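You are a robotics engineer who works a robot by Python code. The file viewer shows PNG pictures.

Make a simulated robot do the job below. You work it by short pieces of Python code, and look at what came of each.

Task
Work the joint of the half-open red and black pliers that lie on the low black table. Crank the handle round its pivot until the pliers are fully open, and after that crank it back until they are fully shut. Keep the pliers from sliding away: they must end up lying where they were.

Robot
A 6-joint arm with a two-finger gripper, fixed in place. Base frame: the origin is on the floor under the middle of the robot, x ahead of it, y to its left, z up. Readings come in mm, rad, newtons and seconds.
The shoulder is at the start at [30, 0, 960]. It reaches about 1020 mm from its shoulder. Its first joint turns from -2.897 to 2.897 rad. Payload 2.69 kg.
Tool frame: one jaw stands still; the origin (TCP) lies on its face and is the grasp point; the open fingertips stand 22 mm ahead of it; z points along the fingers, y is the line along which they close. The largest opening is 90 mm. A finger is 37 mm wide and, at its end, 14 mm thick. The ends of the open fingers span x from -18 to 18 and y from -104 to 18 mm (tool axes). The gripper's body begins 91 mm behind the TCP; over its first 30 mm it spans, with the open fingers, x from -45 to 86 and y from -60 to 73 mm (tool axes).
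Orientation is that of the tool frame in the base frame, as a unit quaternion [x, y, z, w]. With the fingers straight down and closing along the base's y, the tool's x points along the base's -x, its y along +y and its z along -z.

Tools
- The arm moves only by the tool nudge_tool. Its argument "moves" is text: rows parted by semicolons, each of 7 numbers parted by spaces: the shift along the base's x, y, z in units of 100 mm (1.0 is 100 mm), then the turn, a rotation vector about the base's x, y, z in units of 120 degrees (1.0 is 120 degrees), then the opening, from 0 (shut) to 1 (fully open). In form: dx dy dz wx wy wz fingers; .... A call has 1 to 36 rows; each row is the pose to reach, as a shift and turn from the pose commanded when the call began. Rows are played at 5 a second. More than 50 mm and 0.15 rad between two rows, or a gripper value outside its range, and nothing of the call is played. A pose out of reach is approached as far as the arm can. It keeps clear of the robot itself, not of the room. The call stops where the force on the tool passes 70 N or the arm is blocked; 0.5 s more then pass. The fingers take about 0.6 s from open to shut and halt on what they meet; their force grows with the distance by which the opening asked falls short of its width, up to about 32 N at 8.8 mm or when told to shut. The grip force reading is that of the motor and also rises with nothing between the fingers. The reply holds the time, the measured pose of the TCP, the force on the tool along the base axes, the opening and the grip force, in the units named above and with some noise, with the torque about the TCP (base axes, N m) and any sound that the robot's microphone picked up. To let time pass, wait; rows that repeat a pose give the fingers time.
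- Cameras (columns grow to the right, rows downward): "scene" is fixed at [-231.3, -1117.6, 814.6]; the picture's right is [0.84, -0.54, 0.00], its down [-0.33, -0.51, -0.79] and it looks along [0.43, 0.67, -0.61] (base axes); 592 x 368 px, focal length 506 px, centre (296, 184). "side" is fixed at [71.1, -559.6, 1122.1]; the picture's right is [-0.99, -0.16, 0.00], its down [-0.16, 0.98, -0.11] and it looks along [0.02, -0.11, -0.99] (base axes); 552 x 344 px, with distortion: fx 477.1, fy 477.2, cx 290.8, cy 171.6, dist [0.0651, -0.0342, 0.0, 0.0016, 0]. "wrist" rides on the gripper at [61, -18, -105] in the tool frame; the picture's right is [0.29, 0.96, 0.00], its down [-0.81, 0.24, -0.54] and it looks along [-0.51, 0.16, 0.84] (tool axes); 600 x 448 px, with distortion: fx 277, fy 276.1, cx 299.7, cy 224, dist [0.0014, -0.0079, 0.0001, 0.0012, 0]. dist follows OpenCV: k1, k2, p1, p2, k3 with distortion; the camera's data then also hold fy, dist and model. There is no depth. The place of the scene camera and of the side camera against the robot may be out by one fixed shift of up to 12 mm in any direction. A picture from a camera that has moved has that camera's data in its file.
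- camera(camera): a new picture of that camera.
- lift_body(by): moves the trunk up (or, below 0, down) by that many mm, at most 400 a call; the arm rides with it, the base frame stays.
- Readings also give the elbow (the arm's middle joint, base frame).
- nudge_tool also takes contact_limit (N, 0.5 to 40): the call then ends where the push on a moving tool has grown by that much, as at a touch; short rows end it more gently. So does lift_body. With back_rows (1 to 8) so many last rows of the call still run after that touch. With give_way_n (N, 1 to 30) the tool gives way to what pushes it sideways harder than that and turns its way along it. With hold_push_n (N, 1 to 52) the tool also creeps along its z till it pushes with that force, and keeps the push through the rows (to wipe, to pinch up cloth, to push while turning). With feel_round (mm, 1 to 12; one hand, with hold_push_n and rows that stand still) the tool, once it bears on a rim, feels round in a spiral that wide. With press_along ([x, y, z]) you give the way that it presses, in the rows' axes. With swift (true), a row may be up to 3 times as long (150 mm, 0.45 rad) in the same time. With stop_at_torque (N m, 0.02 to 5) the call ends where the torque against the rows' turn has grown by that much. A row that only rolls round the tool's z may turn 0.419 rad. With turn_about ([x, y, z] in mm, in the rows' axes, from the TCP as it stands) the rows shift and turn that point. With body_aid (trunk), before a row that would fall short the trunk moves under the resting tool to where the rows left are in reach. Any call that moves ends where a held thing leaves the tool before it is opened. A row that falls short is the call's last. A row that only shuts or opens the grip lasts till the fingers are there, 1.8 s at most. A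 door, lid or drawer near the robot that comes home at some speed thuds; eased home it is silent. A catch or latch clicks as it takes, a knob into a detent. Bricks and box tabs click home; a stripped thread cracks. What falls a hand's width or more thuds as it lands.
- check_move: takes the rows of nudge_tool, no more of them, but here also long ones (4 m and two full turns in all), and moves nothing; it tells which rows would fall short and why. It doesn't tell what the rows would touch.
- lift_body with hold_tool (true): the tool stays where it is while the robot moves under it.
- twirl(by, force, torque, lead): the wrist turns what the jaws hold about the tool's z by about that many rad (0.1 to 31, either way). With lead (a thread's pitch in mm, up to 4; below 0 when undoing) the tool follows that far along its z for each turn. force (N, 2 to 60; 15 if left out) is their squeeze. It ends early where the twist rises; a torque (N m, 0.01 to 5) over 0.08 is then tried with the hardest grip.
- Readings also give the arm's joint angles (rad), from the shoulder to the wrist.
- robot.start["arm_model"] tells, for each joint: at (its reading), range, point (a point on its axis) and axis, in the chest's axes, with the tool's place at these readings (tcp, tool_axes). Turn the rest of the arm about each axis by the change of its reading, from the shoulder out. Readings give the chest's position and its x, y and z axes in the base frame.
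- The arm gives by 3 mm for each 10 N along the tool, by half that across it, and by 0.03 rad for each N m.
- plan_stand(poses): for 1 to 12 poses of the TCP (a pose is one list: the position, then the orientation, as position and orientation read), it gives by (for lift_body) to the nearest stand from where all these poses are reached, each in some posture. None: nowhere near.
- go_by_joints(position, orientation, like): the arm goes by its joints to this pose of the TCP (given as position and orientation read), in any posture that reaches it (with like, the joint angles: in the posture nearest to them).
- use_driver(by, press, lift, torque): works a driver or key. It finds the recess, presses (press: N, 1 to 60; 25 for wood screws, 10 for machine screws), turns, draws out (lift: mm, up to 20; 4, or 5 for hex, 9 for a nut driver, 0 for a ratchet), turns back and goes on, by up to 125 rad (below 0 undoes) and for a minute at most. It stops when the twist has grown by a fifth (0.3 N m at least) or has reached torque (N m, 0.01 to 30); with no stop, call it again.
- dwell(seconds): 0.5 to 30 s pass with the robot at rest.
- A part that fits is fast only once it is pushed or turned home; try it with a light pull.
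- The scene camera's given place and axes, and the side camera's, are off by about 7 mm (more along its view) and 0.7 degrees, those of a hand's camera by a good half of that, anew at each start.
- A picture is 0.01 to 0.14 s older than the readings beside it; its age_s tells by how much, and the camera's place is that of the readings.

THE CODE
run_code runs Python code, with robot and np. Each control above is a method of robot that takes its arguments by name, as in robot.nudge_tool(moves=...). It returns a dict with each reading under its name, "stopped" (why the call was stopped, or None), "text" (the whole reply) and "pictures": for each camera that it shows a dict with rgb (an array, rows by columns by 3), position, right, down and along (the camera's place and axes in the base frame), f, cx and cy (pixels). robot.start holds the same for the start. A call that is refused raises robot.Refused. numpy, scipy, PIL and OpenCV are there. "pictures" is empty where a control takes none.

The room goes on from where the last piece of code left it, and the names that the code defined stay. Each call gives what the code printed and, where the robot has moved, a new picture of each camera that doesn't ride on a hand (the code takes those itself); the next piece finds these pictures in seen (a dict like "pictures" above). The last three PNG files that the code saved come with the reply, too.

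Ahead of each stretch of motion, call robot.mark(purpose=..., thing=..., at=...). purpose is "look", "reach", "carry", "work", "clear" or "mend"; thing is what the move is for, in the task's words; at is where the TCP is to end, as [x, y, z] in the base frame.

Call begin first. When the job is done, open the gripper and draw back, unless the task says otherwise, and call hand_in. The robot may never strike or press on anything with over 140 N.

Request:
begin()

```text
The code runs in /workdir/runs/start0.
time: 0.0
position: [207.4, -468.6, 508.9]
orientation: [0.0, 1.0, 0.001, -0.001]
ft_force: [0.3, -0.1, 0.9]
ft_torque: [0.01, -0.05, 0.01]
width: 90.1
grasp_force: 0.1
joint angles: [1.211, 1.105, 0.0, 1.82, -0.002, 0.213, -1.208]
elbow: [164.6, -355.0, 1104.8]
trunk travel left (down, up): [-28.0, 512.0]
chest position: [1.6, -3.8, 958.9]
chest axes: [[1.0, 0.0, -0.0015], [0.0, 1.0, 0.003], [0.0015, -0.003, 1.0]]
at 0 s; pictures: scene, side
```

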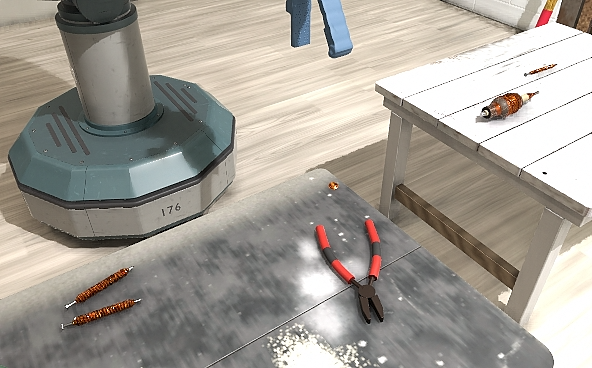

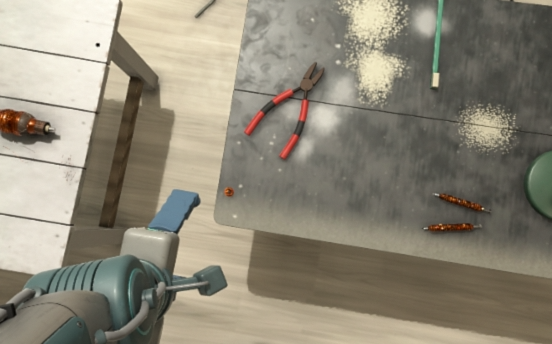

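```python
import cv2, json
from PIL import Image
print({k:(v if k not in('pictures',) else list(v)) for k,v in robot.start.items()})
P={}
for c in ['scene','side','wrist']:
    r=robot.camera(camera=c)
    P[c]=r['pictures'][c]
    print(c,{k:v for k,v in P[c].items() if k!='rgb'})
def crop(p,box,s,name):
    im=Image.fromarray(p['rgb'] if isinstance(p,dict) else p).crop(box)
    im=im.resize((im.width*s,im.height*s),Image.BICUBIC); im.save(name)
crop(P['scene'],(290,200,420,340),7,'a.png')
crop(P['side'],(220,45,350,175),7,'b.png')
crop(P['wrist'],(0,0,600,448),2,'c.png')
```

```text
{'stopped': None, 'text': 'time: 0.0\nposition: [207.4, -468.6, 508.9]\norientation: [0.0, 1.0, 0.001, -0.001]\nft_force: [0.3, -0.1, 0.9]\nft_torque: [0.01, -0.05, 0.01]\nwidth: 90.1\ngrasp_force: 0.1\njoint angles: [1.211, 1.105, 0.0, 1.82, -0.002, 0.213, -1.208]\nelbow: [164.6, -355.0, 1104.8]\ntrunk travel left (down, up): [-28.0, 512.0]\nchest position: [1.6, -3.8, 958.9]\nchest axes: [[1.0, 0.0, -0.0015], [0.0, 1.0, 0.003], [0.0015, -0.003, 1.0]]', 'time': 0.0, 'position': [207.4, -468.6, 508.9], 'orientation': [0.0, 1.0, 0.001, -0.001], 'ft_force': [0.3, -0.1, 0.9], 'ft_torque': [0.01, -0.05, 0.01], 'width': 90.1, 'grasp_force': 0.1, 'joint angles': [1.211, 1.105, 0.0, 1.82, -0.002, 0.213, -1.208], 'elbow': [164.6, -355.0, 1104.8], 'trunk travel left (down, up)': [-28.0, 512.0], 'chest position': [1.6, -3.8, 958.9], 'chest axes': [[1.0, 0.0, -0.0015], [0.0, 1.0, 0.003], [0.0015, -0.003, 1.0]], 'pictures': ['scene', 'wrist', 'side'], 'arm_model': {'at': [1.21056, 1.10549, 0.0, 1.82003, -0.00209, 0.21363, -1.20847], 'range': [[-2.86234, 2.86234], [-1.46608, 2.05949], [0.0, 0.0], [0.03491, 2.56563], [-2.86234, 2.86234], [-2.00713, 2.00713], [-3.00197, 3.00197]], 'point': [[28.8, 2.4, -172.4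], [28.5, 2.9, 0.7], [66.8, -98.7, 55.7], [162.4, -352.5, 148.6], [185.2, -413.0, 40.3], [204.8, -464.8, -208.2], [204.9, -465.1, -278.2]], 'axis': [[0.0015, -0.003, -1.0], [0.9358, 0.3526, 0.0004], [0.0, 0.0, 0.0], [0.9358, 0.3526, 0.0004], [0.077, -0.2035, -0.976], [0.935, 0.3545, -0.0001], [0.0019, -0.0053, -1.0]], 'slides': [False, False, False, False, False, False, False], 'tcp': [205.3, -466.0, -446.2], 'tool_axes': [[-1.0, -0.0001, -0.0019], [-0.0001, 1.0, -0.0053], [0.0019, -0.0053, -1.0]]}}
scene {'position': array([ -231.3, -1117.6,   814.6]), 'right': array([ 0.8397, -0.5431,  0.    ]), 'down': array([-0.3303, -0.5106, -0.7939]), 'along': array([ 0.4311,  0.6666, -0.6081]), 'f': 505.5, 'cx': 296.0, 'cy': 184.0, 'age_s': 0.043}
side {'position': array([  71.1, -559.6, 1122.1]), 'right': array([-0.9874, -0.1585,  0.    ]), 'down': array([-0.1575,  0.981 , -0.113 ]), 'along': array([ 0.0179, -0.1115, -0.9936]), 'f': 477.1, 'cx': 290.8, 'cy': 171.6, 'fy': 477.2, 'dist': array([ 0.0651, -0.0342,  0.    ,  0.0016,  0.    ]), 'model': 'radial', 'age_s': 0.02}
wrist {'position': array([ 146.2, -487.8,  613. ]), 'right': array([-2.885e-01,  9.575e-01,  2.000e-04]), 'down': array([0.8096, 0.2438, 0.534 ]), 'along': array([ 0.5113,  0.1543, -0.8454]), 'f': 277.0, 'cx': 299.7, 'cy': 224.0, 'fy': 276.1, 'dist': array([ 0.0014, -0.0079,  0.0001,  0.0012,  0.    ]), 'model': 'radial', 'age_s': 0.017}
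at 0 s; pictures: a.png, b.png, c.png
```

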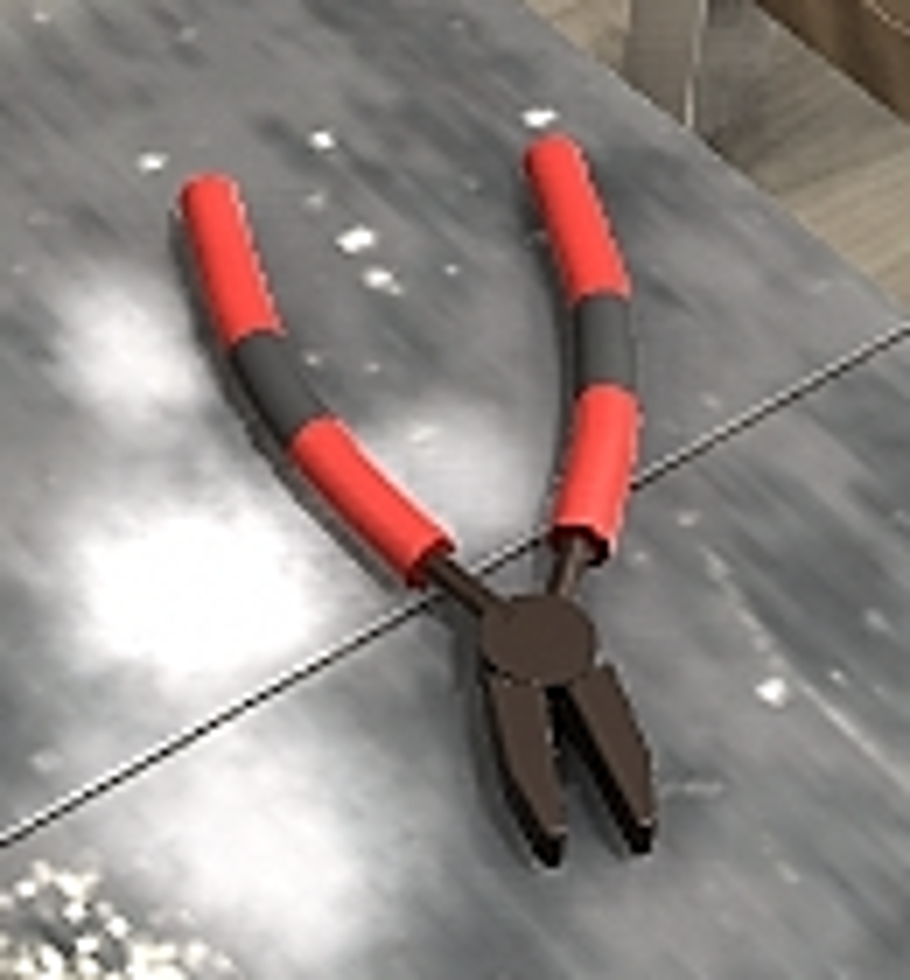

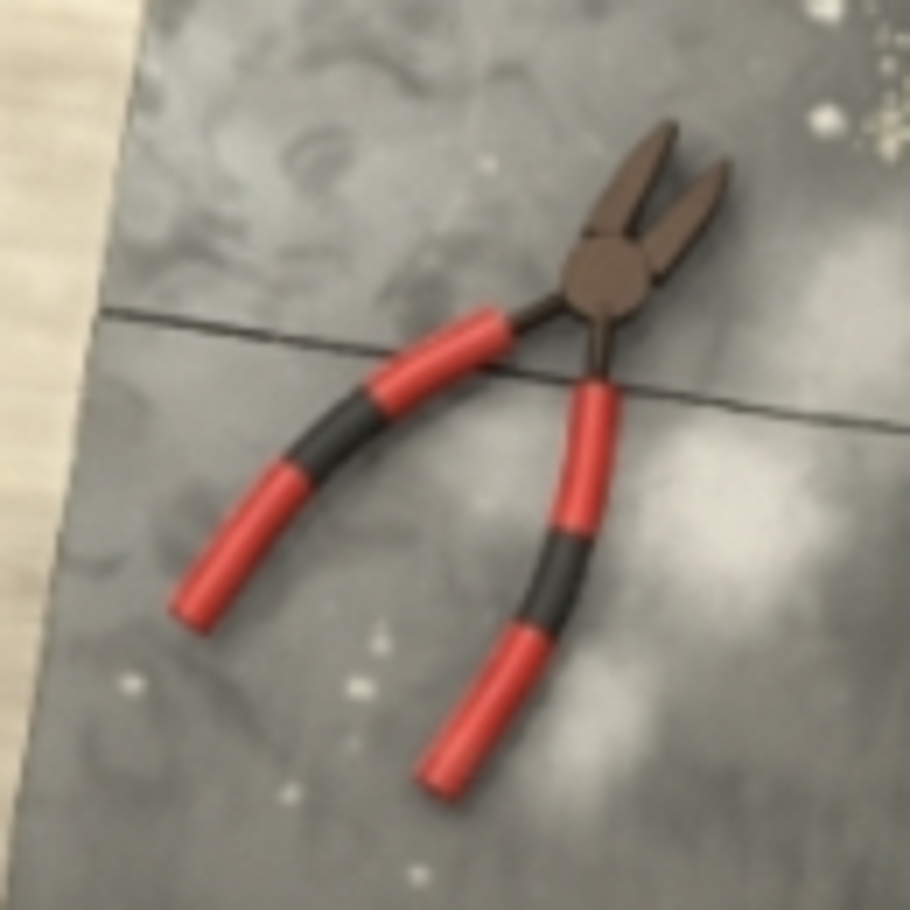

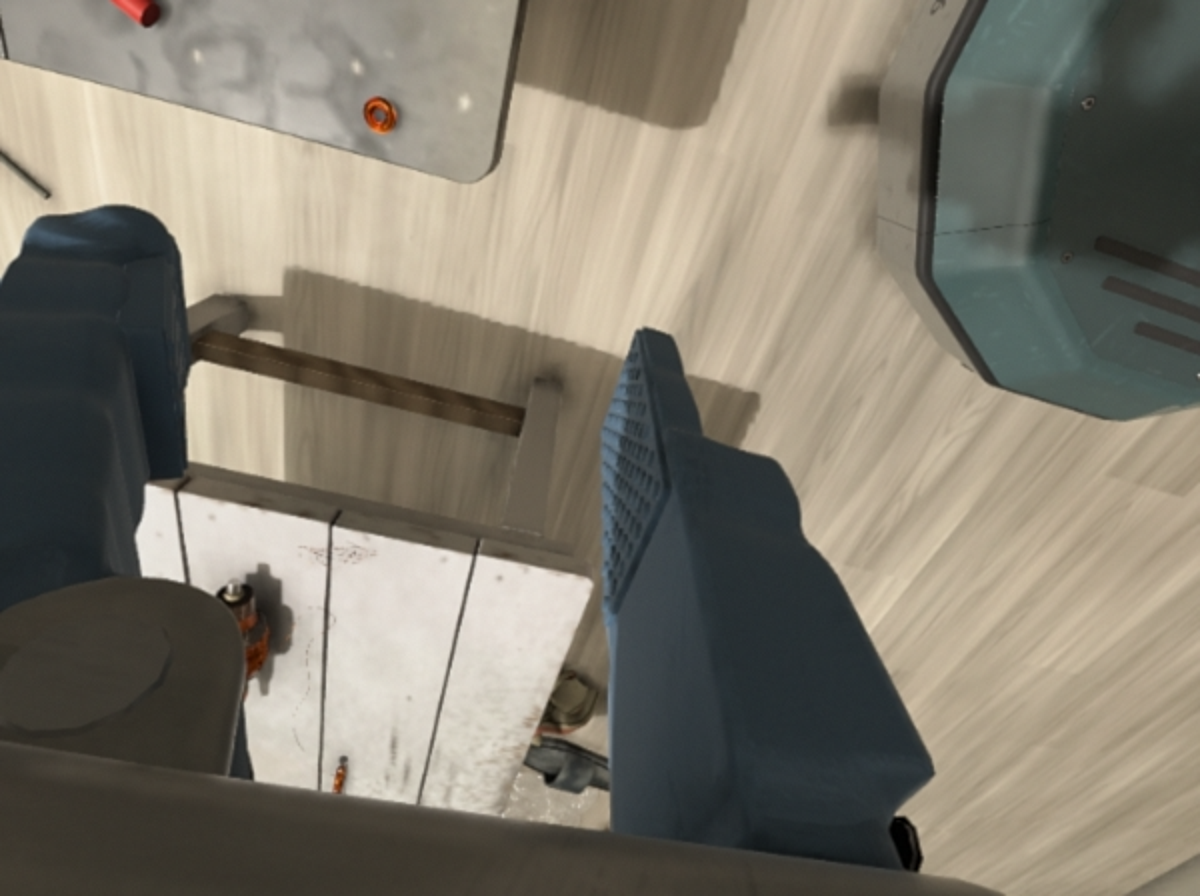

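```python
def ray(p,uv):
    K=np.array([[p['f'],0,p['cx']],[0,p.get('fy',p['f']),p['cy']],[0,0,1.]])
    d=np.array(p.get('dist',np.zeros(5)),float)
    x,y=cv2.undistortPoints(np.array([[uv]],float),K,d)[0,0]
    v=x*np.array(p['right'])+y*np.array(p['down'])+np.array(p['along'])
    return np.array(p['position'],float),v/np.linalg.norm(v)
def proj(p,X):
    X=np.atleast_2d(X).astype(float)-p['position']
    c=np.stack([X@p['right'],X@p['down'],X@p['along']],1)
    K=np.array([[p['f'],0,p['cx']],[0,p.get('fy',p['f']),p['cy']],[0,0,1.]])
    d=np.array(p.get('dist',np.zeros(5)),float)
    return cv2.projectPoints(c,np.zeros(3),np.zeros(3),K,d)[0][:,0]
def tri(*rays):
    A=np.zeros((3,3));b=np.zeros(3)
    for o,v in rays:
        M=np.eye(3)-np.outer(v,v);A+=M;b+=M@o
    X=np.linalg.solve(A,b)
    return X,[np.linalg.norm(np.cross(X-o,v)) for o,v in rays]
def onz(p,uv,z):
    o,v=ray(p,uv);return o+v*(z-o[2])/v[2]
np.set_printoptions(precision=2,suppress=True)
sc=lambda u,v:(290+(u+.5)/7-.5,200+(v+.5)/7-.5)
sd=lambda u,v:(220+(u+.5)/7-.5,45+(v+.5)/7-.5)
pts={'pivot':((538,637),(606,277)),
'A_end':((552,148),(187,622)),'B_end':((207,188),(435,790)),
'A_b1':((601,302),(297,472)),'A_b2':((606,392),(376,402)),
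'B_b1':((257,343),(537,630)),'B_b2':((312,432),(575,530)),
'A_st':((582,540),(507,325)),'B_st':((430,563),(597,383)),
'tip1':((642,825),(671,122)),'tip2':((549,838),(726,160)),
'spot1':((356,239),(360,687)),'spot2':((321,138),(290,794)),'spot3':((539,117),(132,684)),'spot4':((152,161),(419,875)),'spot5':((771,690),(488,163))}
for k,(a,b) in pts.items():
    print(k,*tri(ray(P['scene'],sc(*a)),ray(P['side'],sd(*b))))
print('ring',tri(ray(P['scene'],(333.5,185.5)),ray(P['side'],(229,191))))
print('ring sw',tri(ray(P['scene'],(333.5,185.5)),ray(P['wrist'],(189.7,57.3))))
print('ring dw',tri(ray(P['side'],(229,191)),ray(P['wrist'],(189.7,57.3))))
print('spot3 sw',tri(ray(P['scene'],sc(539,117)),ray(P['wrist'],(98.5,28))))
print('spot3 dw',tri(ray(P['side'],sd(132,684)),ray(P['wrist'],(98.5,28))))
crop(P['scene'],(0,0,592,368),2,'a.png')
crop(P['side'],(0,0,552,344),2,'b.png')
crop(P['scene'],(260,0,380,80),8,'c.png')
```

```text
pivot [  81.64 -804.85  311.1 ] [np.float64(2.44542947328876), np.float64(2.4454294732887685)]
A_end [ 169.62 -702.11  311.94] [np.float64(2.7817672898996286), np.float64(2.781767289899573)]
B_end [ 102.28 -670.81  309.71] [np.float64(3.2236432494044145), np.float64(3.22364324940447)]
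A_b1 [ 148.94 -743.52  311.08] [np.float64(3.093204770607838), np.float64(3.0932047706076737)]
A_b2 [ 132.63 -764.04  311.71] [np.float64(2.8758704709540606), np.float64(2.875870470954106)]
B_b1 [  83.99 -714.19  309.82] [np.float64(3.0490988214819326), np.float64(3.0490988214820565)]
B_b2 [  78.59 -740.31  310.19] [np.float64(3.142428978911944), np.float64(3.1424289789118274)]
A_st [ 104.44 -789.63  309.34] [np.float64(2.052343590804882), np.float64(2.052343590804712)]
B_st [  78.82 -778.22  307.99] [np.float64(3.444465316596406), np.float64(3.4444653165963937)]
tip1 [  71.46 -846.85  309.35] [np.float64(2.8904750317500723), np.float64(2.890475031750111)]
tip2 [  56.4  -839.72  308.56] [np.float64(2.808334233937859), np.float64(2.808334233937919)]
spot1 [ 124.95 -694.21  301.99] [np.float64(3.538079805314159), np.float64(3.5380798053142097)]
spot2 [ 137.55 -664.84  302.58] [np.float64(3.642593362318861), np.float64(3.6425933623189315)]
spot3 [ 181.05 -685.75  303.42] [np.float64(3.337572832887583), np.float64(3.337572832887848)]
spot4 [ 102.82 -650.21  301.64] [np.float64(3.5552984752352197), np.float64(3.55529847523514)]
spot5 [ 115.78 -832.02  301.47] [np.float64(2.5725538830465724), np.float64(2.572553883046572)]
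ring (array([ 181.71, -599.4 ,  306.95]), [np.float64(3.683950392976237), np.float64(3.6839503929763313)])
ring sw (array([ 183.8 , -589.26,  298.59]), [np.float64(1.0649751270258423), np.float64(1.0649751270258967)])
ring dw (array([ 190.44, -603.98,  251.85]), [np.float64(2.1263457772284826), np.float64(2.126345777228392)])
spot3 sw (array([ 184.25, -676.36,  293.95]), [np.float64(1.0030618355204608), np.float64(1.0030618355204635)])
spot3 dw (array([ 188.12, -693.8 ,  263.61]), [np.float64(1.225165407765443), np.float64(1.225165407765378)])
at 0 s; pictures: a.png, b.png, c.png
```

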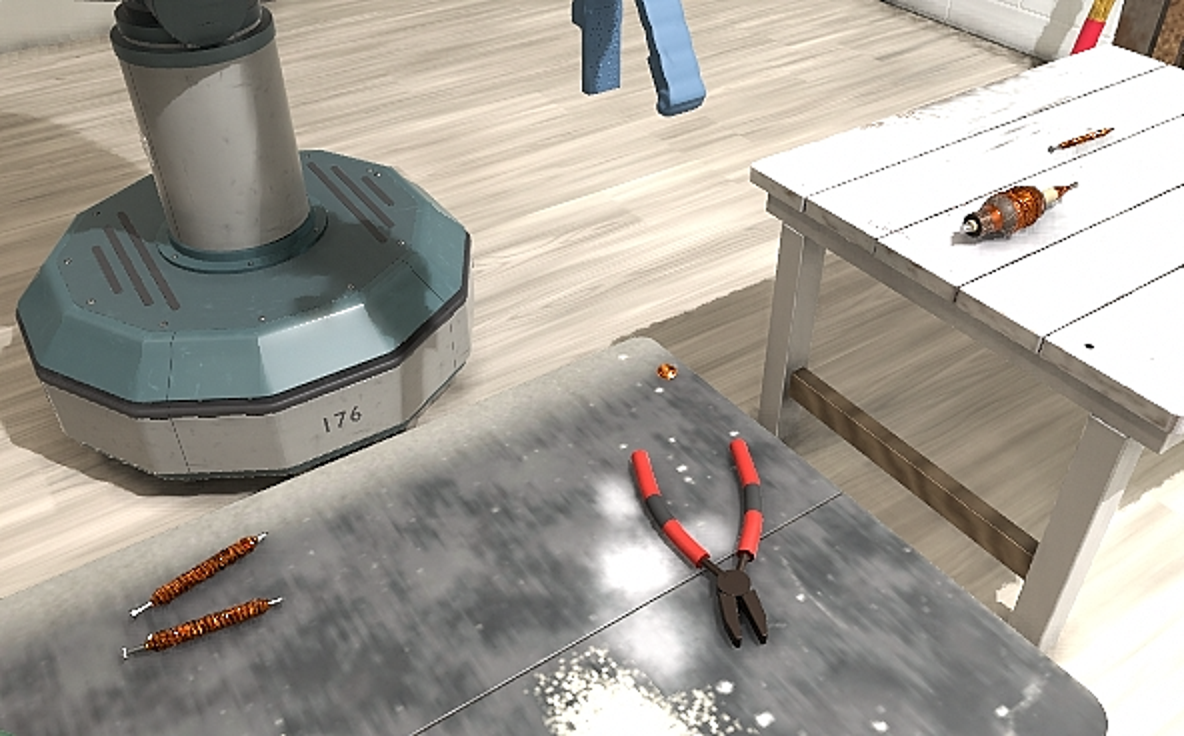

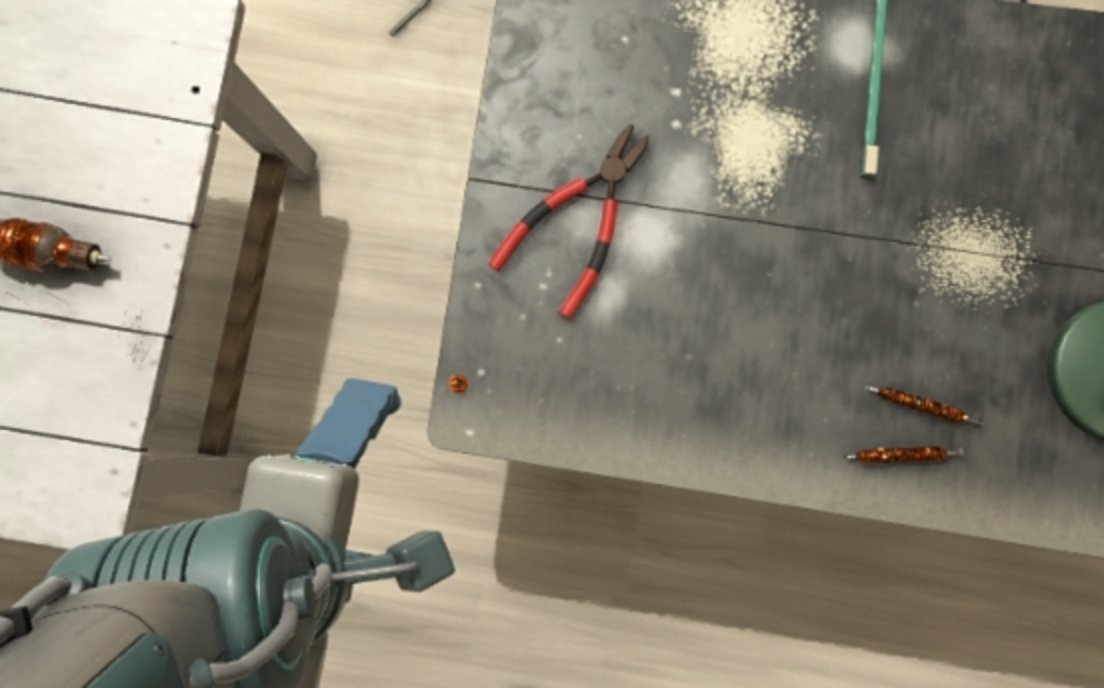

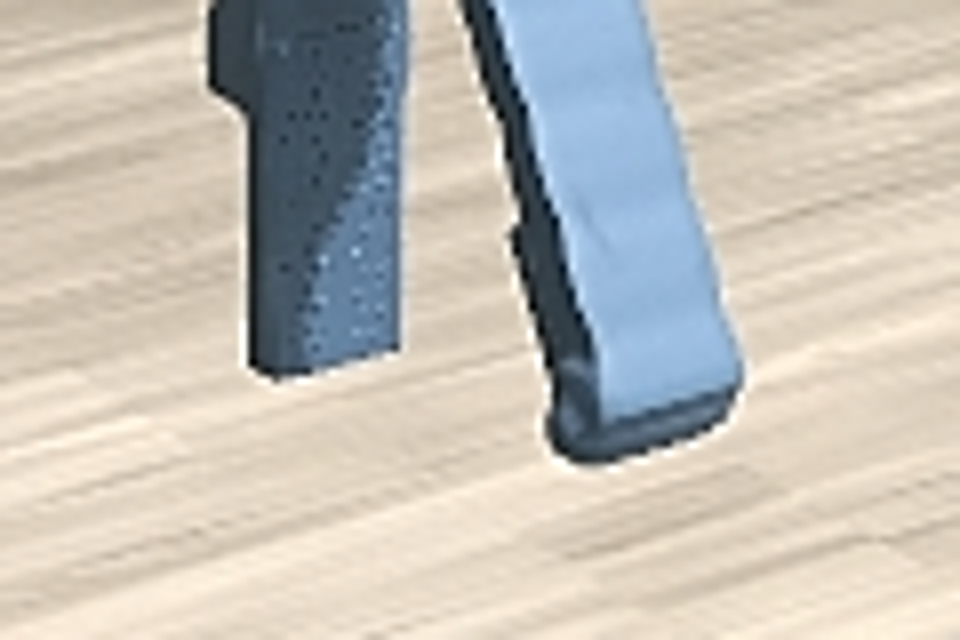

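```python
def shot(c,n=6):
    ims=[]
    for i in range(n):
        r=robot.camera(camera=c);p=r['pictures'][c];ims.append(p['rgb'].astype(float))
    p=dict(p);p['rgb']=np.clip(np.mean(ims,0)+.5,0,255).astype(np.uint8)
    p['tcp']=r.get('position');p['quat']=r.get('orientation')
    return p
P0={c:shot(c) for c in ['scene','side','wrist']}
print(P0['wrist']['tcp'],P0['wrist']['quat'])
def rect(p,z,x0,x1,y0,y1,s):
    xs=np.arange(x0,x1,1/s);ys=np.arange(y1,y0,-1/s)
    X,Y=np.meshgrid(xs,ys)
    W=np.stack([X.ravel(),Y.ravel(),np.full(X.size,z)],1)-p['position']
    c=np.stack([W@p['right'],W@p['down'],W@p['along']],1)
    x=c[:,0]/c[:,2];y=c[:,1]/c[:,2];r2=x*x+y*y
    k1,k2,p1,p2,k3=p.get('dist',np.zeros(5))
    g=1+k1*r2+k2*r2*r2
    u=(x*g+2*p1*x*y+p2*(r2+2*x*x))*p['f']+p['cx'];v=(y*g+p1*(r2+2*y*y)+2*p2*x*y)*p.get('fy',p['f'])+p['cy']
    return cv2.remap(p['rgb'],u.reshape(X.shape).astype(np.float32),v.reshape(X.shape).astype(np.float32),cv2.INTER_CUBIC)
Image.fromarray(rect(P0['side'],310,30,210,-860,-650,5)).save('a.png')
Image.fromarray(rect(P0['scene'],310,30,210,-860,-650,5)).save('b.png')
from scipy.spatial.transform import Rotation as Rot
R0=Rot.from_quat(robot.start['orientation']);T0=np.array(robot.start['position'])
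for q in [(18.5,0,22),(-18.5,0,22),(18.5,8,22),(18.5,-90,22),(18.5,-104,22),(-18.5,-104,22),(18.5,-104,5),(-18.5,-104,5)]:
    X=T0+R0.apply(q);print(q,(proj(P0['scene'],X)[0]+.5-[260,0])*8,proj(P0['wrist'],X)[0]*2,proj(P0['side'],X)[0]*2)
crop(P0['wrist'],(270,140,420,330),5,'c.png')
```

```text
None None
(18.5, 0, 22) [293.54 431.23] [625.14 329.89] [380.52 562.7 ]
(-18.5, 0, 22) [445.06 392.06] [582.52 454.7 ] [324.31 553.74]
(18.5, 8, 22) [272.06 417.78] [656.93 339.13] [378.2  575.21]
(18.5, -90, 22) [556.11 595.67] [224.19 213.65] [405.86 425.16]
(18.5, -104, 22) [600.76 623.63] [154.55 193.69] [409.68 404.25]
(-18.5, -104, 22) [759.61 576.85] [172.45 351.35] [354.7  395.49]
(18.5, -104, 5) [605.37 537.23] [ 92.6  207.58] [404.93 402.89]
(-18.5, -104, 5) [766.32 491.65] [122.   381.55] [348.42 393.9 ]
at 0 s; pictures: a.png, b.png, c.png
```

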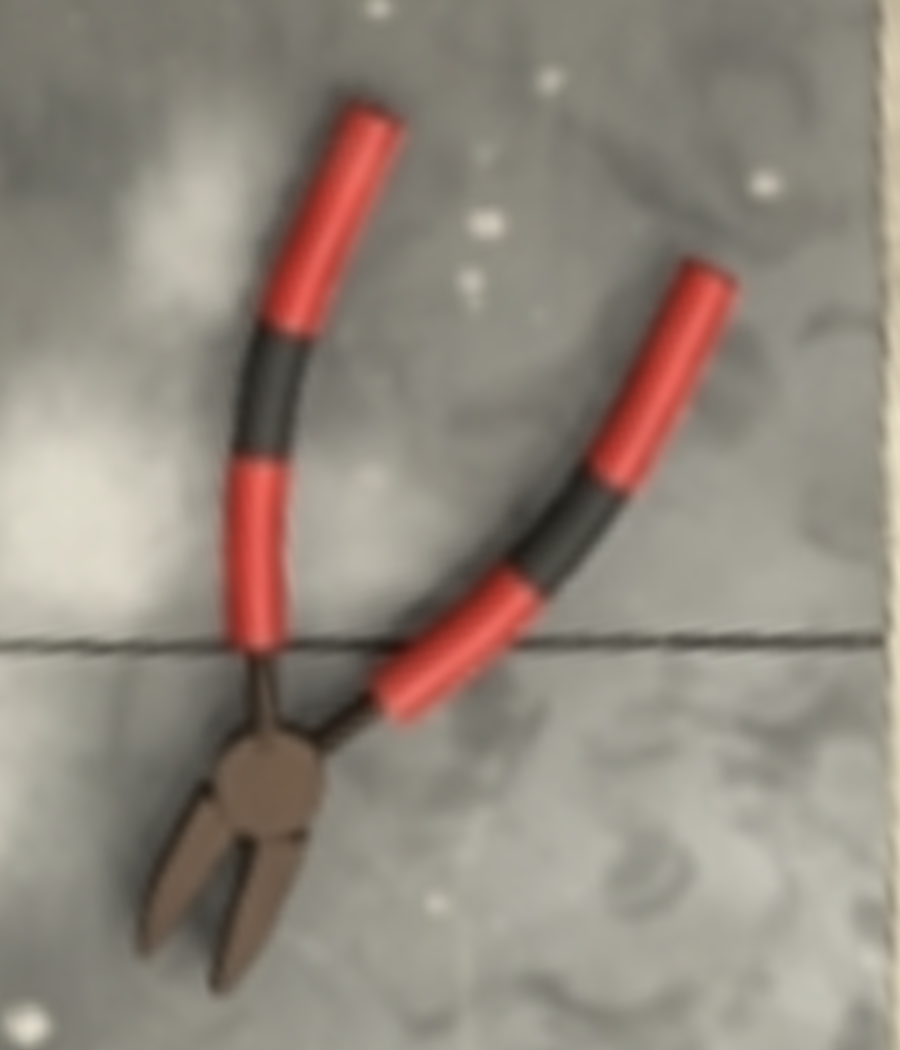

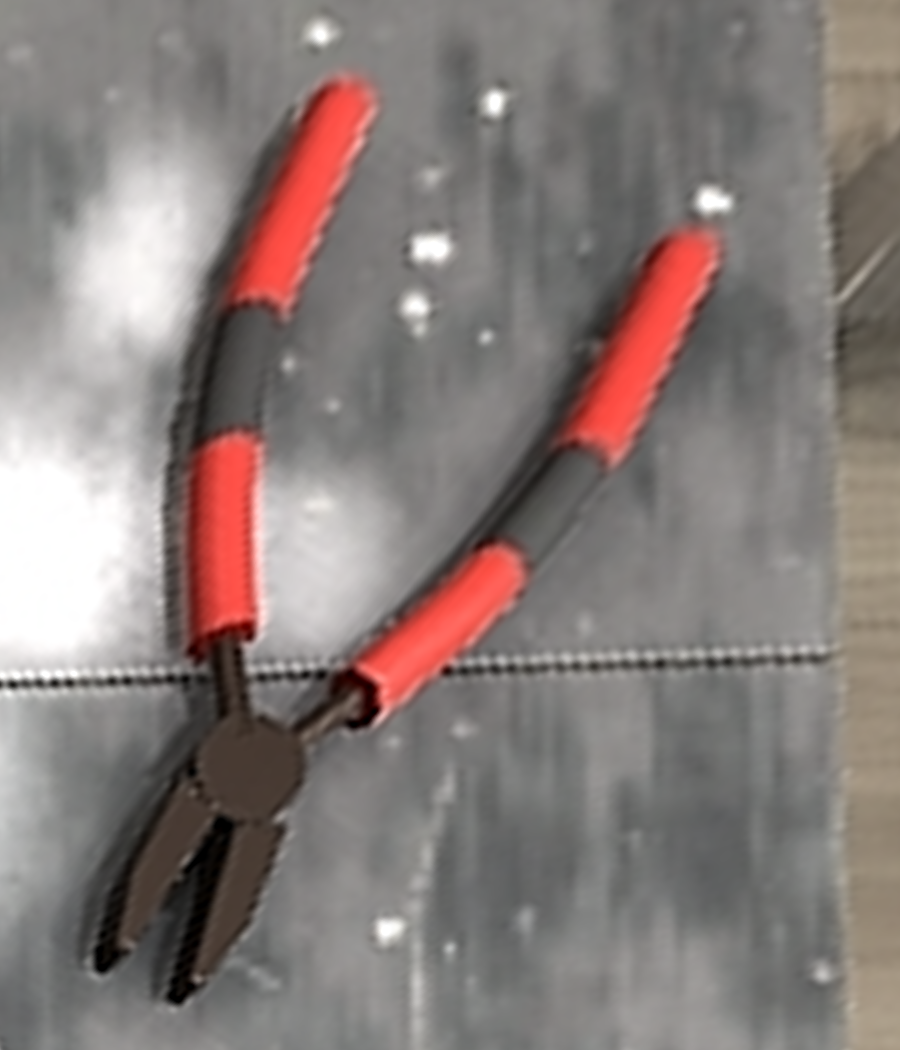

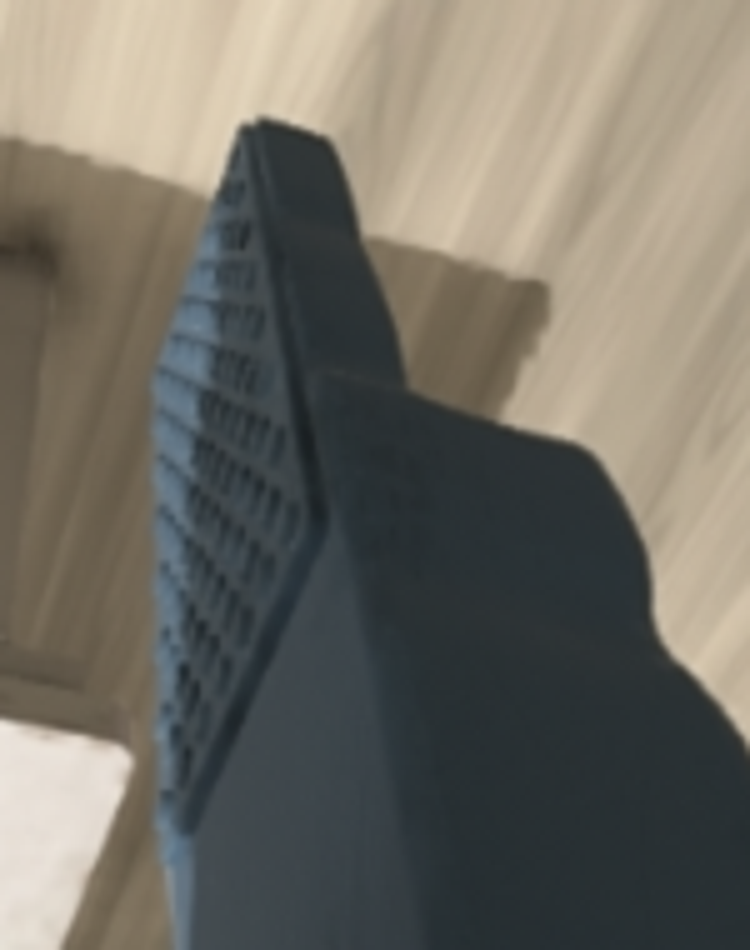

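```python
Rdown=Rot.from_quat([0,1,0,0])
def Ryaw(t): # t = handle direction (pivot->end), deg
    return Rot.from_euler('z',t,degrees=True)*Rdown
cmdT=T0.copy();cmdR=R0
def rows(poses):
    out=[]
    for T,R,g in poses:
        d=(np.array(T)-cmdT)/100;w=(R*cmdR.inv()).as_rotvec()/np.radians(120)
        out.append(' '.join('%.5f'%v for v in [*d,*w,g]))
    return '; '.join(out)
def play(poses,**k):
    global cmdT,cmdR,last
    r=robot.nudge_tool(moves=rows(poses),**k);last=r
    if r['stopped'] is None: cmdT=np.array(poses[-1][0],float);cmdR=poses[-1][1]
    else: cmdT=np.array(r['position']);cmdR=Rot.from_quat(r['orientation'])
    print(r['text']);return r
H=np.array([146,-730,385.]);RH=Ryaw(61)
dw=(RH*R0.inv()).as_rotvec();N=14;poses=[]
for i in range(1,N+1):
    s=i/N;s=3*s*s-2*s**3
    C=np.array([H[0]+8,H[1]+35,480])
    T=(1-s)**2*T0+2*s*(1-s)*C+s*s*H
    poses.append((T,Rot.from_rotvec(dw*s)*R0,1-0.62*s))
print(robot.check_move(moves=rows(poses+[(H-[0,0,65],RH,.38),(np.array([178,-770,320]),Ryaw(30),.38),(np.array([112,-710,320]),Ryaw(85),.38)]))['text'])
print(max(np.linalg.norm(np.diff([p[0] for p in poses],axis=0),axis=1)))
```

```text
would fall short: row 11, 12, 13, 14, 15, 16, 17 (row 11: the arm is stretched; short by 10.0 mm and 0.035 rad; no clear posture reaches the last pose from here; with body_aid the robot looks for a place from which the rows are in reach)
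35.427540415131055
at 0 s; pictures: scene, side
```

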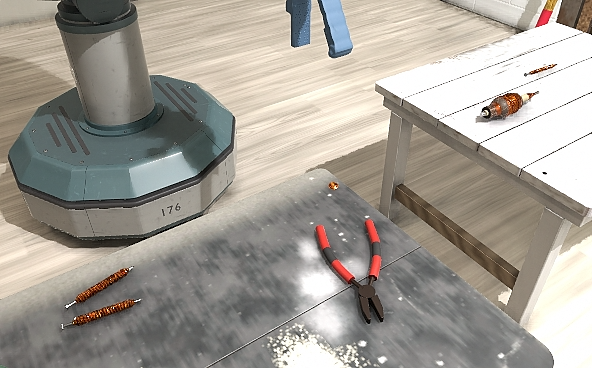

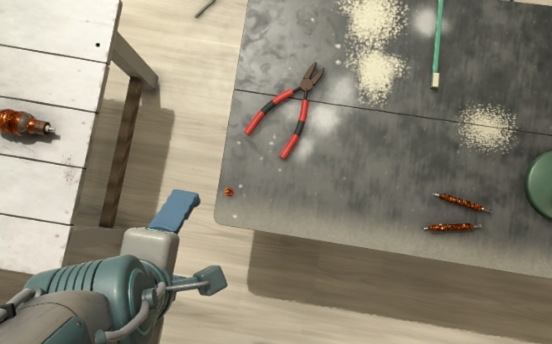

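```python
def Rz(t): return Rot.from_euler('z',t,degrees=True)
def RB(t,lean,side=0): # tool x along handle dir t (pivot->end), top leaning toward handle end
    return Rz(t)*Rot.from_euler('y',lean,degrees=True)*Rot.from_euler('x',180+side,degrees=True)
print(RB(67,15).as_matrix())
piv=np.array([83,-803,0.])
G=np.array([104,-686,326.])
def about(T,R,a,piv): 
    return piv+Rz(a).apply(T-piv),Rz(a)*R
for lean in [8,10,12,14,16,18,20]:
    R=RB(67,lean)
    ps=[(G+[0,10,70],R,.38),(G,R,.38)]+[(*about(G,R,a,piv),.38) for a in [15,30,40,0,-12,-22]]
    print(lean,robot.check_move(moves=rows(ps))['text'])
    print('   ',robot.plan_stand(poses=[[*map(float,p[0]),*map(float,p[1].as_quat())] for p in ps])['text'])
```

```text
[[ 0.38  0.92 -0.1 ]
 [ 0.89 -0.39 -0.24]
 [-0.26  0.   -0.97]]
8 would fall short: row 8 (row 8: the arm is stretched; short by 19.0 mm and 0.157 rad; no clear posture reaches the last pose from here; it does with the tool turned by [-0.524, 0.0, 0.052] rad about the base axes; with body_aid the robot looks for a place from which the rows are in reach)
    by: None
10 would fall short: row 8 (row 8: the arm is stretched; short by 13.0 mm and 0.105 rad; no clear posture reaches the last pose from here; it does with the tool turned by [-0.524, 0.0, 0.07] rad about the base axes; with body_aid the robot looks for a place from which the rows are in reach)
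    by: None
12 would fall short: row 8 (row 8: the arm is stretched; short by 9.0 mm and 0.07 rad; no clear posture reaches the last pose from here; it does with the tool turned by [-0.524, 0.0, 0.07] rad about the base axes; with body_aid the robot looks for a place from which the rows are in reach)
    by: None
14 would fall short: row 8 (row 8: the arm is stretched; short by 6.0 mm and 0.052 rad; no clear posture reaches the last pose from here; it does with the tool turned by [-0.367, -0.367, 0.122] rad about the base axes; with body_aid the robot looks for a place from which the rows are in reach)
    by: None
16 would fall short: row 8 (row 8: joint 2 at its end (1 is at the shoulder); short by 3.0 mm and 0.017 rad; no clear posture reaches the last pose from here; it does with the tool turned by [-0.349, -0.349, 0.14] rad about the base axes; with body_aid the robot looks for a place from which the rows are in reach)
    by: None
18 every row is in reach
    by: None
20 every row is in reach
    by: None
at 0 s; pictures: scene, side
```

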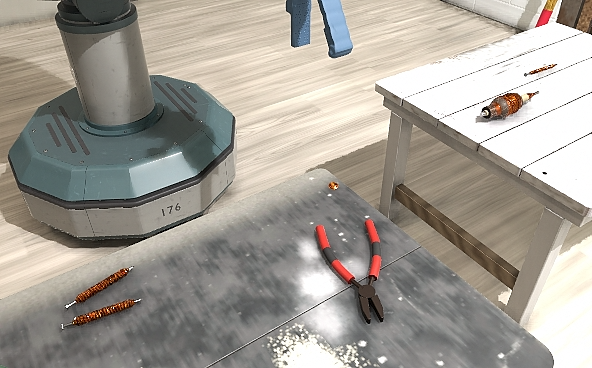

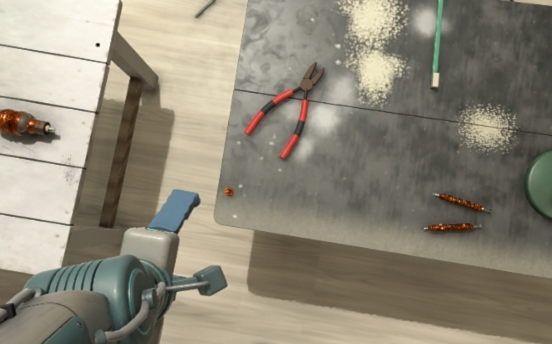

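```python
from scipy.optimize import least_squares
AM=robot.start['arm_model'];CP=np.array(robot.start['chest position']);CA=np.array(robot.start['chest axes']).T
def fk(q,dz=0):
    R=np.eye(3);t=np.zeros(3)
    for i in range(7):
        a=np.array(AM['axis'][i]);p=np.array(AM['point'][i])
        if not a.any(): continue
        Ri=Rot.from_rotvec(a/np.linalg.norm(a)*(q[i]-AM['at'][i])).as_matrix()
        t=t+R@(p-Ri@p);R=R@Ri
    return CP+[0,0,dz]+CA@(R@AM['tcp']+t),Rot.from_matrix(CA@R@np.array(AM['tool_axes']).T)
print(fk(AM['at'])[0],fk(AM['at'])[1].as_quat())
def ik(T,R,dz=0):
    def f(x):
        q=np.insert(x,2,0);t,r=fk(q,dz);return np.r_[t-T,200*(r*R.inv()).as_rotvec()]
    s=least_squares(f,[1.45,1.8,.6,0,.5,.8]);return s.x,np.abs(s.fun).max()
for dz in [0,-27]:
  for lean in [14,18,22,26]:
    R=RB(67,lean)
    for a in [25,0,-20]:
        print(dz,lean,a,*ik(*about(G,R,a,piv),dz))
for lean in [22,26,30,35]:
    R=RB(67,lean)
    ps=[(*about(G,R,a,piv),.38) for a in [30,0,-20]]
    print(lean,robot.plan_stand(poses=[[*map(float,p[0]),*map(float,p[1].as_quat())] for p in ps])['text'])
```

```text
[ 206.23 -468.46  510.99] [-0.  1. -0.  0.]
0 14 25 [ 1.54  1.75  0.81  0.    0.33 -0.  ] 3.410605131648481e-13
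0 14 0 [ 1.42  1.78  0.74 -0.31  0.43  0.82] 2.5579538487363607e-13
0 14 -20 [ 1.34  2.01  0.2  -0.28  0.8   1.16] 0.728839370831001
0 18 25 [ 1.54  1.72  0.9   0.    0.2  -0.01] 5.6142590576513385e-12
0 18 0 [ 1.41  1.75  0.82 -0.52  0.34  1.04] 1.164346397075633e-11
0 18 -20 [ 1.32  1.93  0.39 -0.42  0.69  1.31] 5.684341886080801e-13
0 22 25 [ 1.54  1.71  0.97  0.01  0.08 -0.01] 1.3208989457780262e-11
0 22 0 [ 1.39  1.74  0.88 -0.83  0.28  1.36] 1.9895196601282805e-13
0 22 -20 [ 1.3   1.9   0.48 -0.57  0.63  1.46] 4.547473508864641e-13
0 26 25 [ 1.54  1.7   1.03 -0.03 -0.04  0.02] 1.2505552149377763e-12
0 26 0 [ 1.38  1.73  0.93 -1.23  0.26  1.76] 1.5543122344752194e-13
0 26 -20 [ 1.28  1.89  0.53 -0.73  0.6   1.62] 1.2505552149377763e-12
-27 14 25 [ 1.54  1.66  0.93  0.    0.31 -0.  ] 2.7711166694643907e-13
-27 14 0 [ 1.42  1.69  0.86 -0.33  0.4   0.85] 2.2737367544323206e-13
-27 14 -20 [ 1.34  1.81  0.55 -0.33  0.66  1.23] 1.1993961379630491e-11
-27 18 25 [ 1.54  1.64  1.    0.    0.18 -0.01] 1.1368683772161603e-13
-27 18 0 [ 1.41  1.67  0.93 -0.56  0.32  1.08] 3.410605131648481e-13
-27 18 -20 [ 1.32  1.79  0.62 -0.47  0.61  1.37] 2.2737367544323206e-13
-27 22 25 [ 1.54  1.63  1.07  0.02  0.06 -0.02] 1.1368683772161603e-13
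-27 22 0 [ 1.39  1.66  0.99 -0.9   0.27  1.43] 2.7000623958883807e-13
-27 22 -20 [ 1.3   1.78  0.67 -0.63  0.57  1.53] 2.2737367544323206e-13
-27 26 25 [ 1.54  1.63  1.12 -0.02 -0.06  0.02] 1.4752088439706768e-12
-27 26 0 [ 1.38  1.65  1.04 -1.31  0.26  1.85] 3.410605131648481e-13
-27 26 -20 [ 1.28  1.77  0.71 -0.79  0.56  1.7 ] 1.9428902930940234e-13
22 by: None
26 by: None
30 by: None
35 by: None
at 0 s; pictures: scene, side
```

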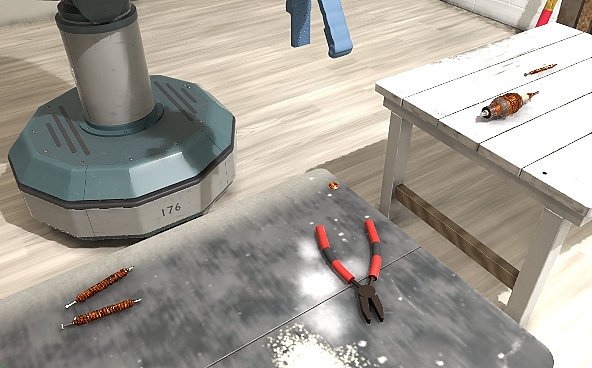

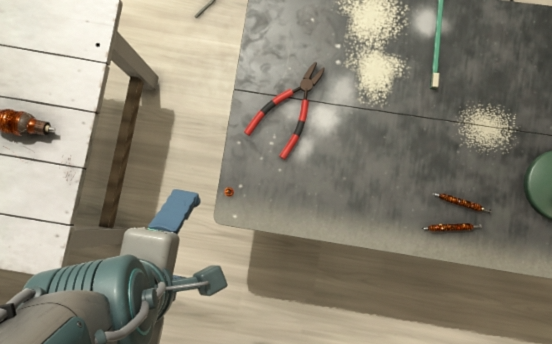

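```python
H=np.array([108,-676,395.]);RH=RB(67.5,12)
robot.mark(purpose='reach',thing='handle of the red and black pliers',at=[104,-688,325])
r=robot.lift_body(by=-27);print(r['text'])
cmdT=T0+[0,0,-27]
P1={c:shot(c,3) for c in ['scene','wrist']};S1=r
dw=(RH*cmdR.inv()).as_rotvec();N=20;poses=[];Ts=cmdT.copy()
for i in range(1,N+1):
    u=i/N;s=0.75*(3*u*u-2*u**3)+0.25*u
    C=np.array([H[0]+10,H[1]+30,465])
    T=(1-s)**2*Ts+2*s*(1-s)*C+s*s*H
    poses.append((T,Rot.from_rotvec(dw*s)*cmdR,1-0.6*s))
c=robot.check_move(moves=rows(poses))['text'];print(c)
if 'every row' in c:
    S2=play(poses)
    P2={c:shot(c) for c in ['scene','side','wrist']}
    crop(P2['wrist'],(0,0,600,448),2,'a.png')
    crop(P2['scene'],(270,130,420,340),5,'b.png')
```

```text
time: 1.0
position: [206.6, -469.5, 482.1]
orientation: [0.0, 1.0, 0.001, -0.001]
ft_force: [0.4, 1.1, 0.7]
ft_torque: [-0.01, 0.05, 0.01]
width: 90.1
grasp_force: 0.0
joint angles: [1.21, 1.105, 0.0, 1.819, -0.005, 0.216, -1.206]
elbow: [166.7, -355.6, 1080.6]
trunk travel left (down, up): [-1.0, 539.0]
chest position: [0.7, -2.2, 932.0]
chest axes: [[1.0, 0.0, -0.0015], [0.0, 1.0, 0.0029], [0.0015, -0.0029, 1.0]]
every row is in reach
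time: 5.9
position: [107.6, -677.1, 397.3]
orientation: [0.826, 0.553, -0.088, 0.059]
ft_force: [0.2, -0.4, 0.9]
ft_torque: [0.03, 0.0, 0.0]
width: 36.0
grasp_force: 0.0
joint angles: [1.421, 1.475, 0.0, 1.122, -0.298, 0.375, 0.81]
elbow: [93.7, -403.4, 932.4]
joints allow a turn about the tool's z of: [2.094, -3.84]
trunk travel left (down, up): [-1.0, 539.0]
chest position: [1.8, -2.4, 933.4]
chest axes: [[1.0, 0.0, -0.0009], [0.0, 1.0, 0.0037], [0.0009, -0.0037, 1.0]]
at 6 s; pictures: scene, side, a.png, b.png
```

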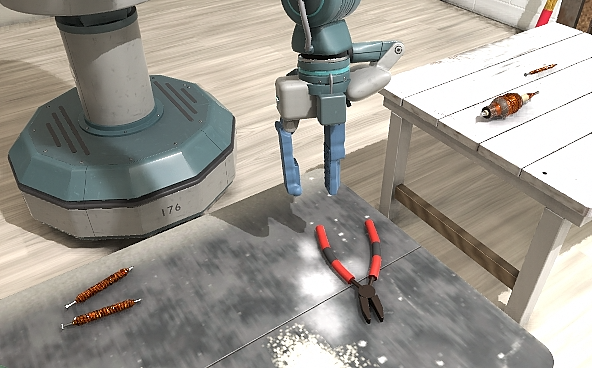

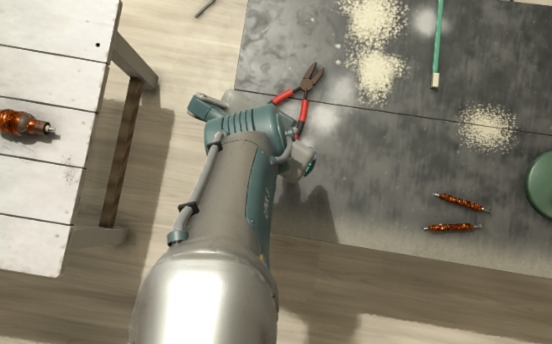

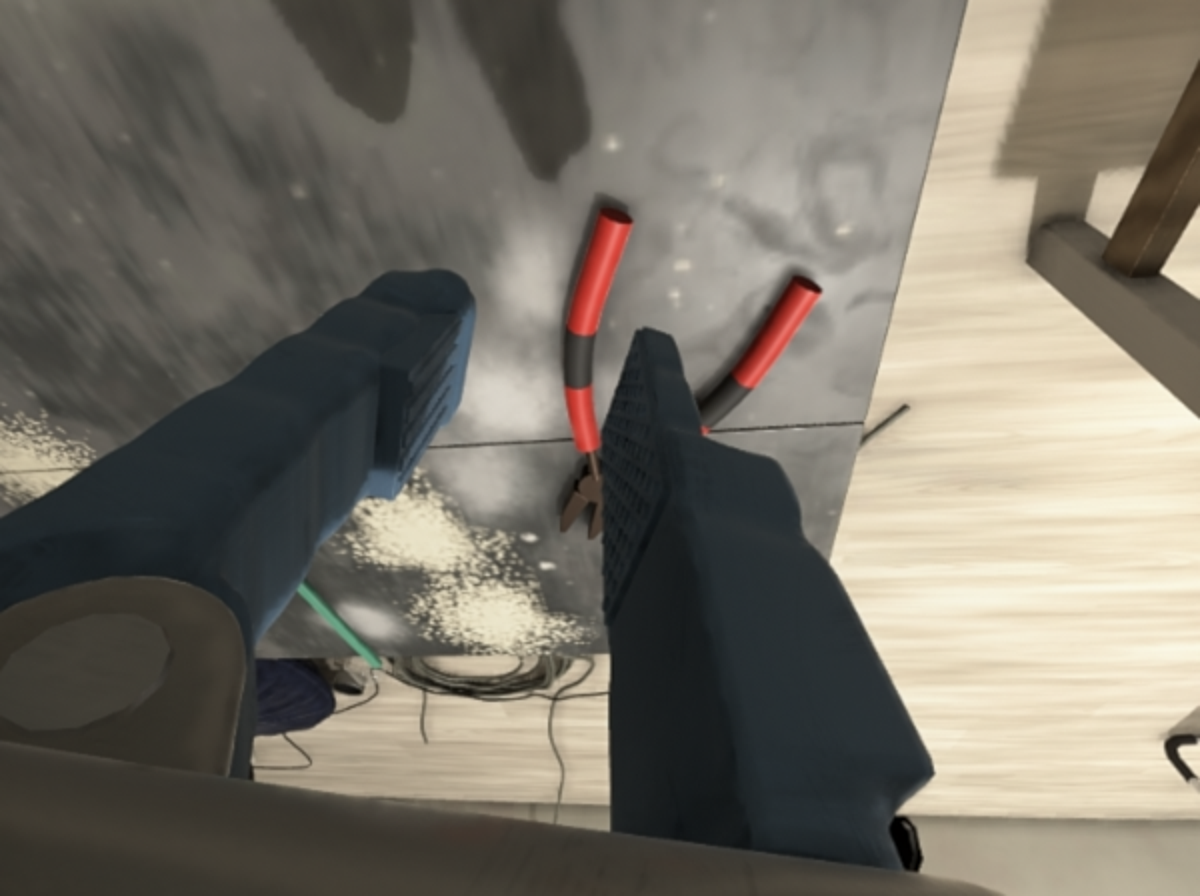

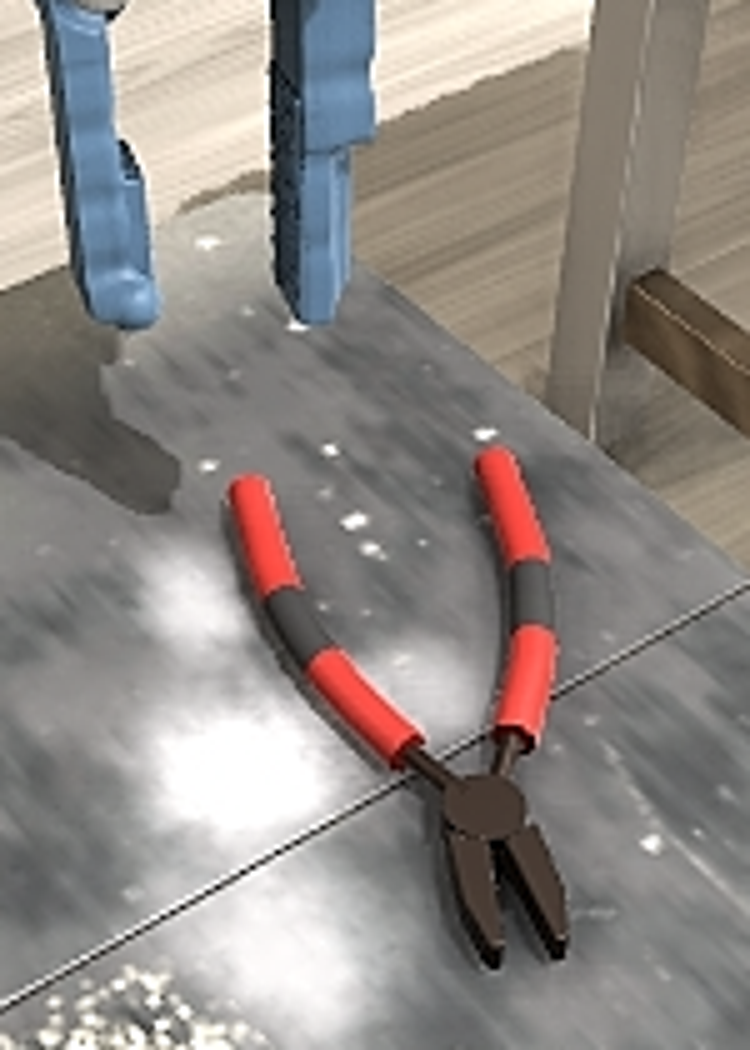

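```python
print({k:v for k,v in P2['wrist'].items() if k!='rgb'})
crop(P2['wrist'],(270,55,440,295),5,'a.png')
crop(P2['scene'],(275,140,355,210),12,'b.png')
crop(P0['wrist'],(40,0,270,100),5,'c.png')
def blob(p,uv,r=3):
    g=p['rgb'].astype(float).mean(2);u,v=uv
    for i in range(4):
        iu,iv=int(round(u)),int(round(v));w=g[iv-r:iv+r+1,iu-r:iu+r+1]
        w=np.clip(w-(w.max()+np.percentile(w,25))/2,0,None)
        yy,xx=np.mgrid[iv-r:iv+r+1,iu-r:iu+r+1];u=(w*xx).sum()/w.sum();v=(w*yy).sum()/w.sum()
    return np.array([u,v])
obs=[]
w2={'spot1':(341,133),'spot2':(359,90),'spot3':(422,115),'spot4':(306,72)}
for k in ['spot1','spot2','spot3','spot4','spot5']:
    obs.append((k,'scene',blob(P0['scene'],sc(*pts[k][0])),.3));obs.append((k,'side',blob(P0['side'],sd(*pts[k][1])),.3))
    if k in w2: obs.append((k,'w2',blob(P2['wrist'],w2[k],5),.5))
obs+=[('spot3','w0',blob(P0['wrist'],(98.5,28),4),.5),
('spot6','w0',blob(P0['wrist'],(178.5,33),4),.5),('spot6','side',blob(P0['side'],(240.5,186)),.3),('spot6','scene',blob(P0['scene'],(329,195)),.3),
('spot7','w0',blob(P0['wrist'],(232,51),4),.5),('spot7','side',blob(P0['side'],(235,216)),.3),('spot7','scene',blob(P0['scene'],(311,178)),.3),
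('spot8','w2',blob(P2['wrist'],(264.5,268.5),4),.5),('spot8','side',blob(P0['side'],(338,62)),.3),('spot8','scene',blob(P0['scene'],(362.5,343.5)),.5),
('spot9','w2',blob(P2['wrist'],(273,282.5),4),.5),('spot9','side',blob(P0['side'],(337.5,46)),.3),('spot9','scene',blob(P0['scene'],(382,359.5),5),.5)]
for o in obs: print(o)
```

```text
{'position': array([ 120.6, -592.5,  486.3]), 'right': array([ 0.99, -0.1 , -0.06]), 'down': array([-0.03, -0.72,  0.69]), 'along': array([-0.12, -0.69, -0.72]), 'f': 277.0, 'cx': 299.7, 'cy': 224.0, 'fy': 276.1, 'dist': array([ 0.  , -0.01,  0.  ,  0.  ,  0.  ]), 'model': 'radial', 'age_s': 0.048, 'tcp': None, 'quat': None}
('spot1', 'scene', array([340.58, 233.75]), 0.3)
('spot1', 'side', array([270.94, 142.7 ]), 0.3)
('spot1', 'w2', array([341.07, 132.46]), 0.5)
('spot2', 'scene', array([335.59, 219.41]), 0.3)
('spot2', 'side', array([260.97, 157.93]), 0.3)
('spot2', 'w2', array([359.67,  89.61]), 0.5)
('spot3', 'scene', array([366.57, 216.32]), 0.3)
('spot3', 'side', array([238.34, 142.3 ]), 0.3)
('spot3', 'w2', array([421.32, 114.54]), 0.5)
('spot4', 'scene', array([311.35, 222.88]), 0.3)
('spot4', 'side', array([279.42, 169.44]), 0.3)
('spot4', 'w2', array([305.74,  72.07]), 0.5)
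('spot5', 'scene', array([399.72, 298.15]), 0.3)
('spot5', 'side', array([289.32,  67.92]), 0.3)
('spot3', 'w0', array([98.32, 27.66]), 0.5)
('spot6', 'w0', array([177.81,  33.13]), 0.5)
('spot6', 'side', array([240.04, 185.6 ]), 0.3)
('spot6', 'scene', array([329.16, 194.59]), 0.3)
('spot7', 'w0', array([231.98,  50.93]), 0.5)
('spot7', 'side', array([234.41, 215.9 ]), 0.3)
('spot7', 'scene', array([311.08, 178.12]), 0.3)
('spot8', 'w2', array([264.58, 268.44]), 0.5)
('spot8', 'side', array([337.51,  61.55]), 0.3)
('spot8', 'scene', array([362.38, 343.24]), 0.5)
('spot9', 'w2', array([272.75, 282.36]), 0.5)
('spot9', 'side', array([337.73,  45.64]), 0.3)
('spot9', 'scene', array([381.74, 359.17]), 0.5)
at 6 s; pictures: a.png, b.png, c.png
```

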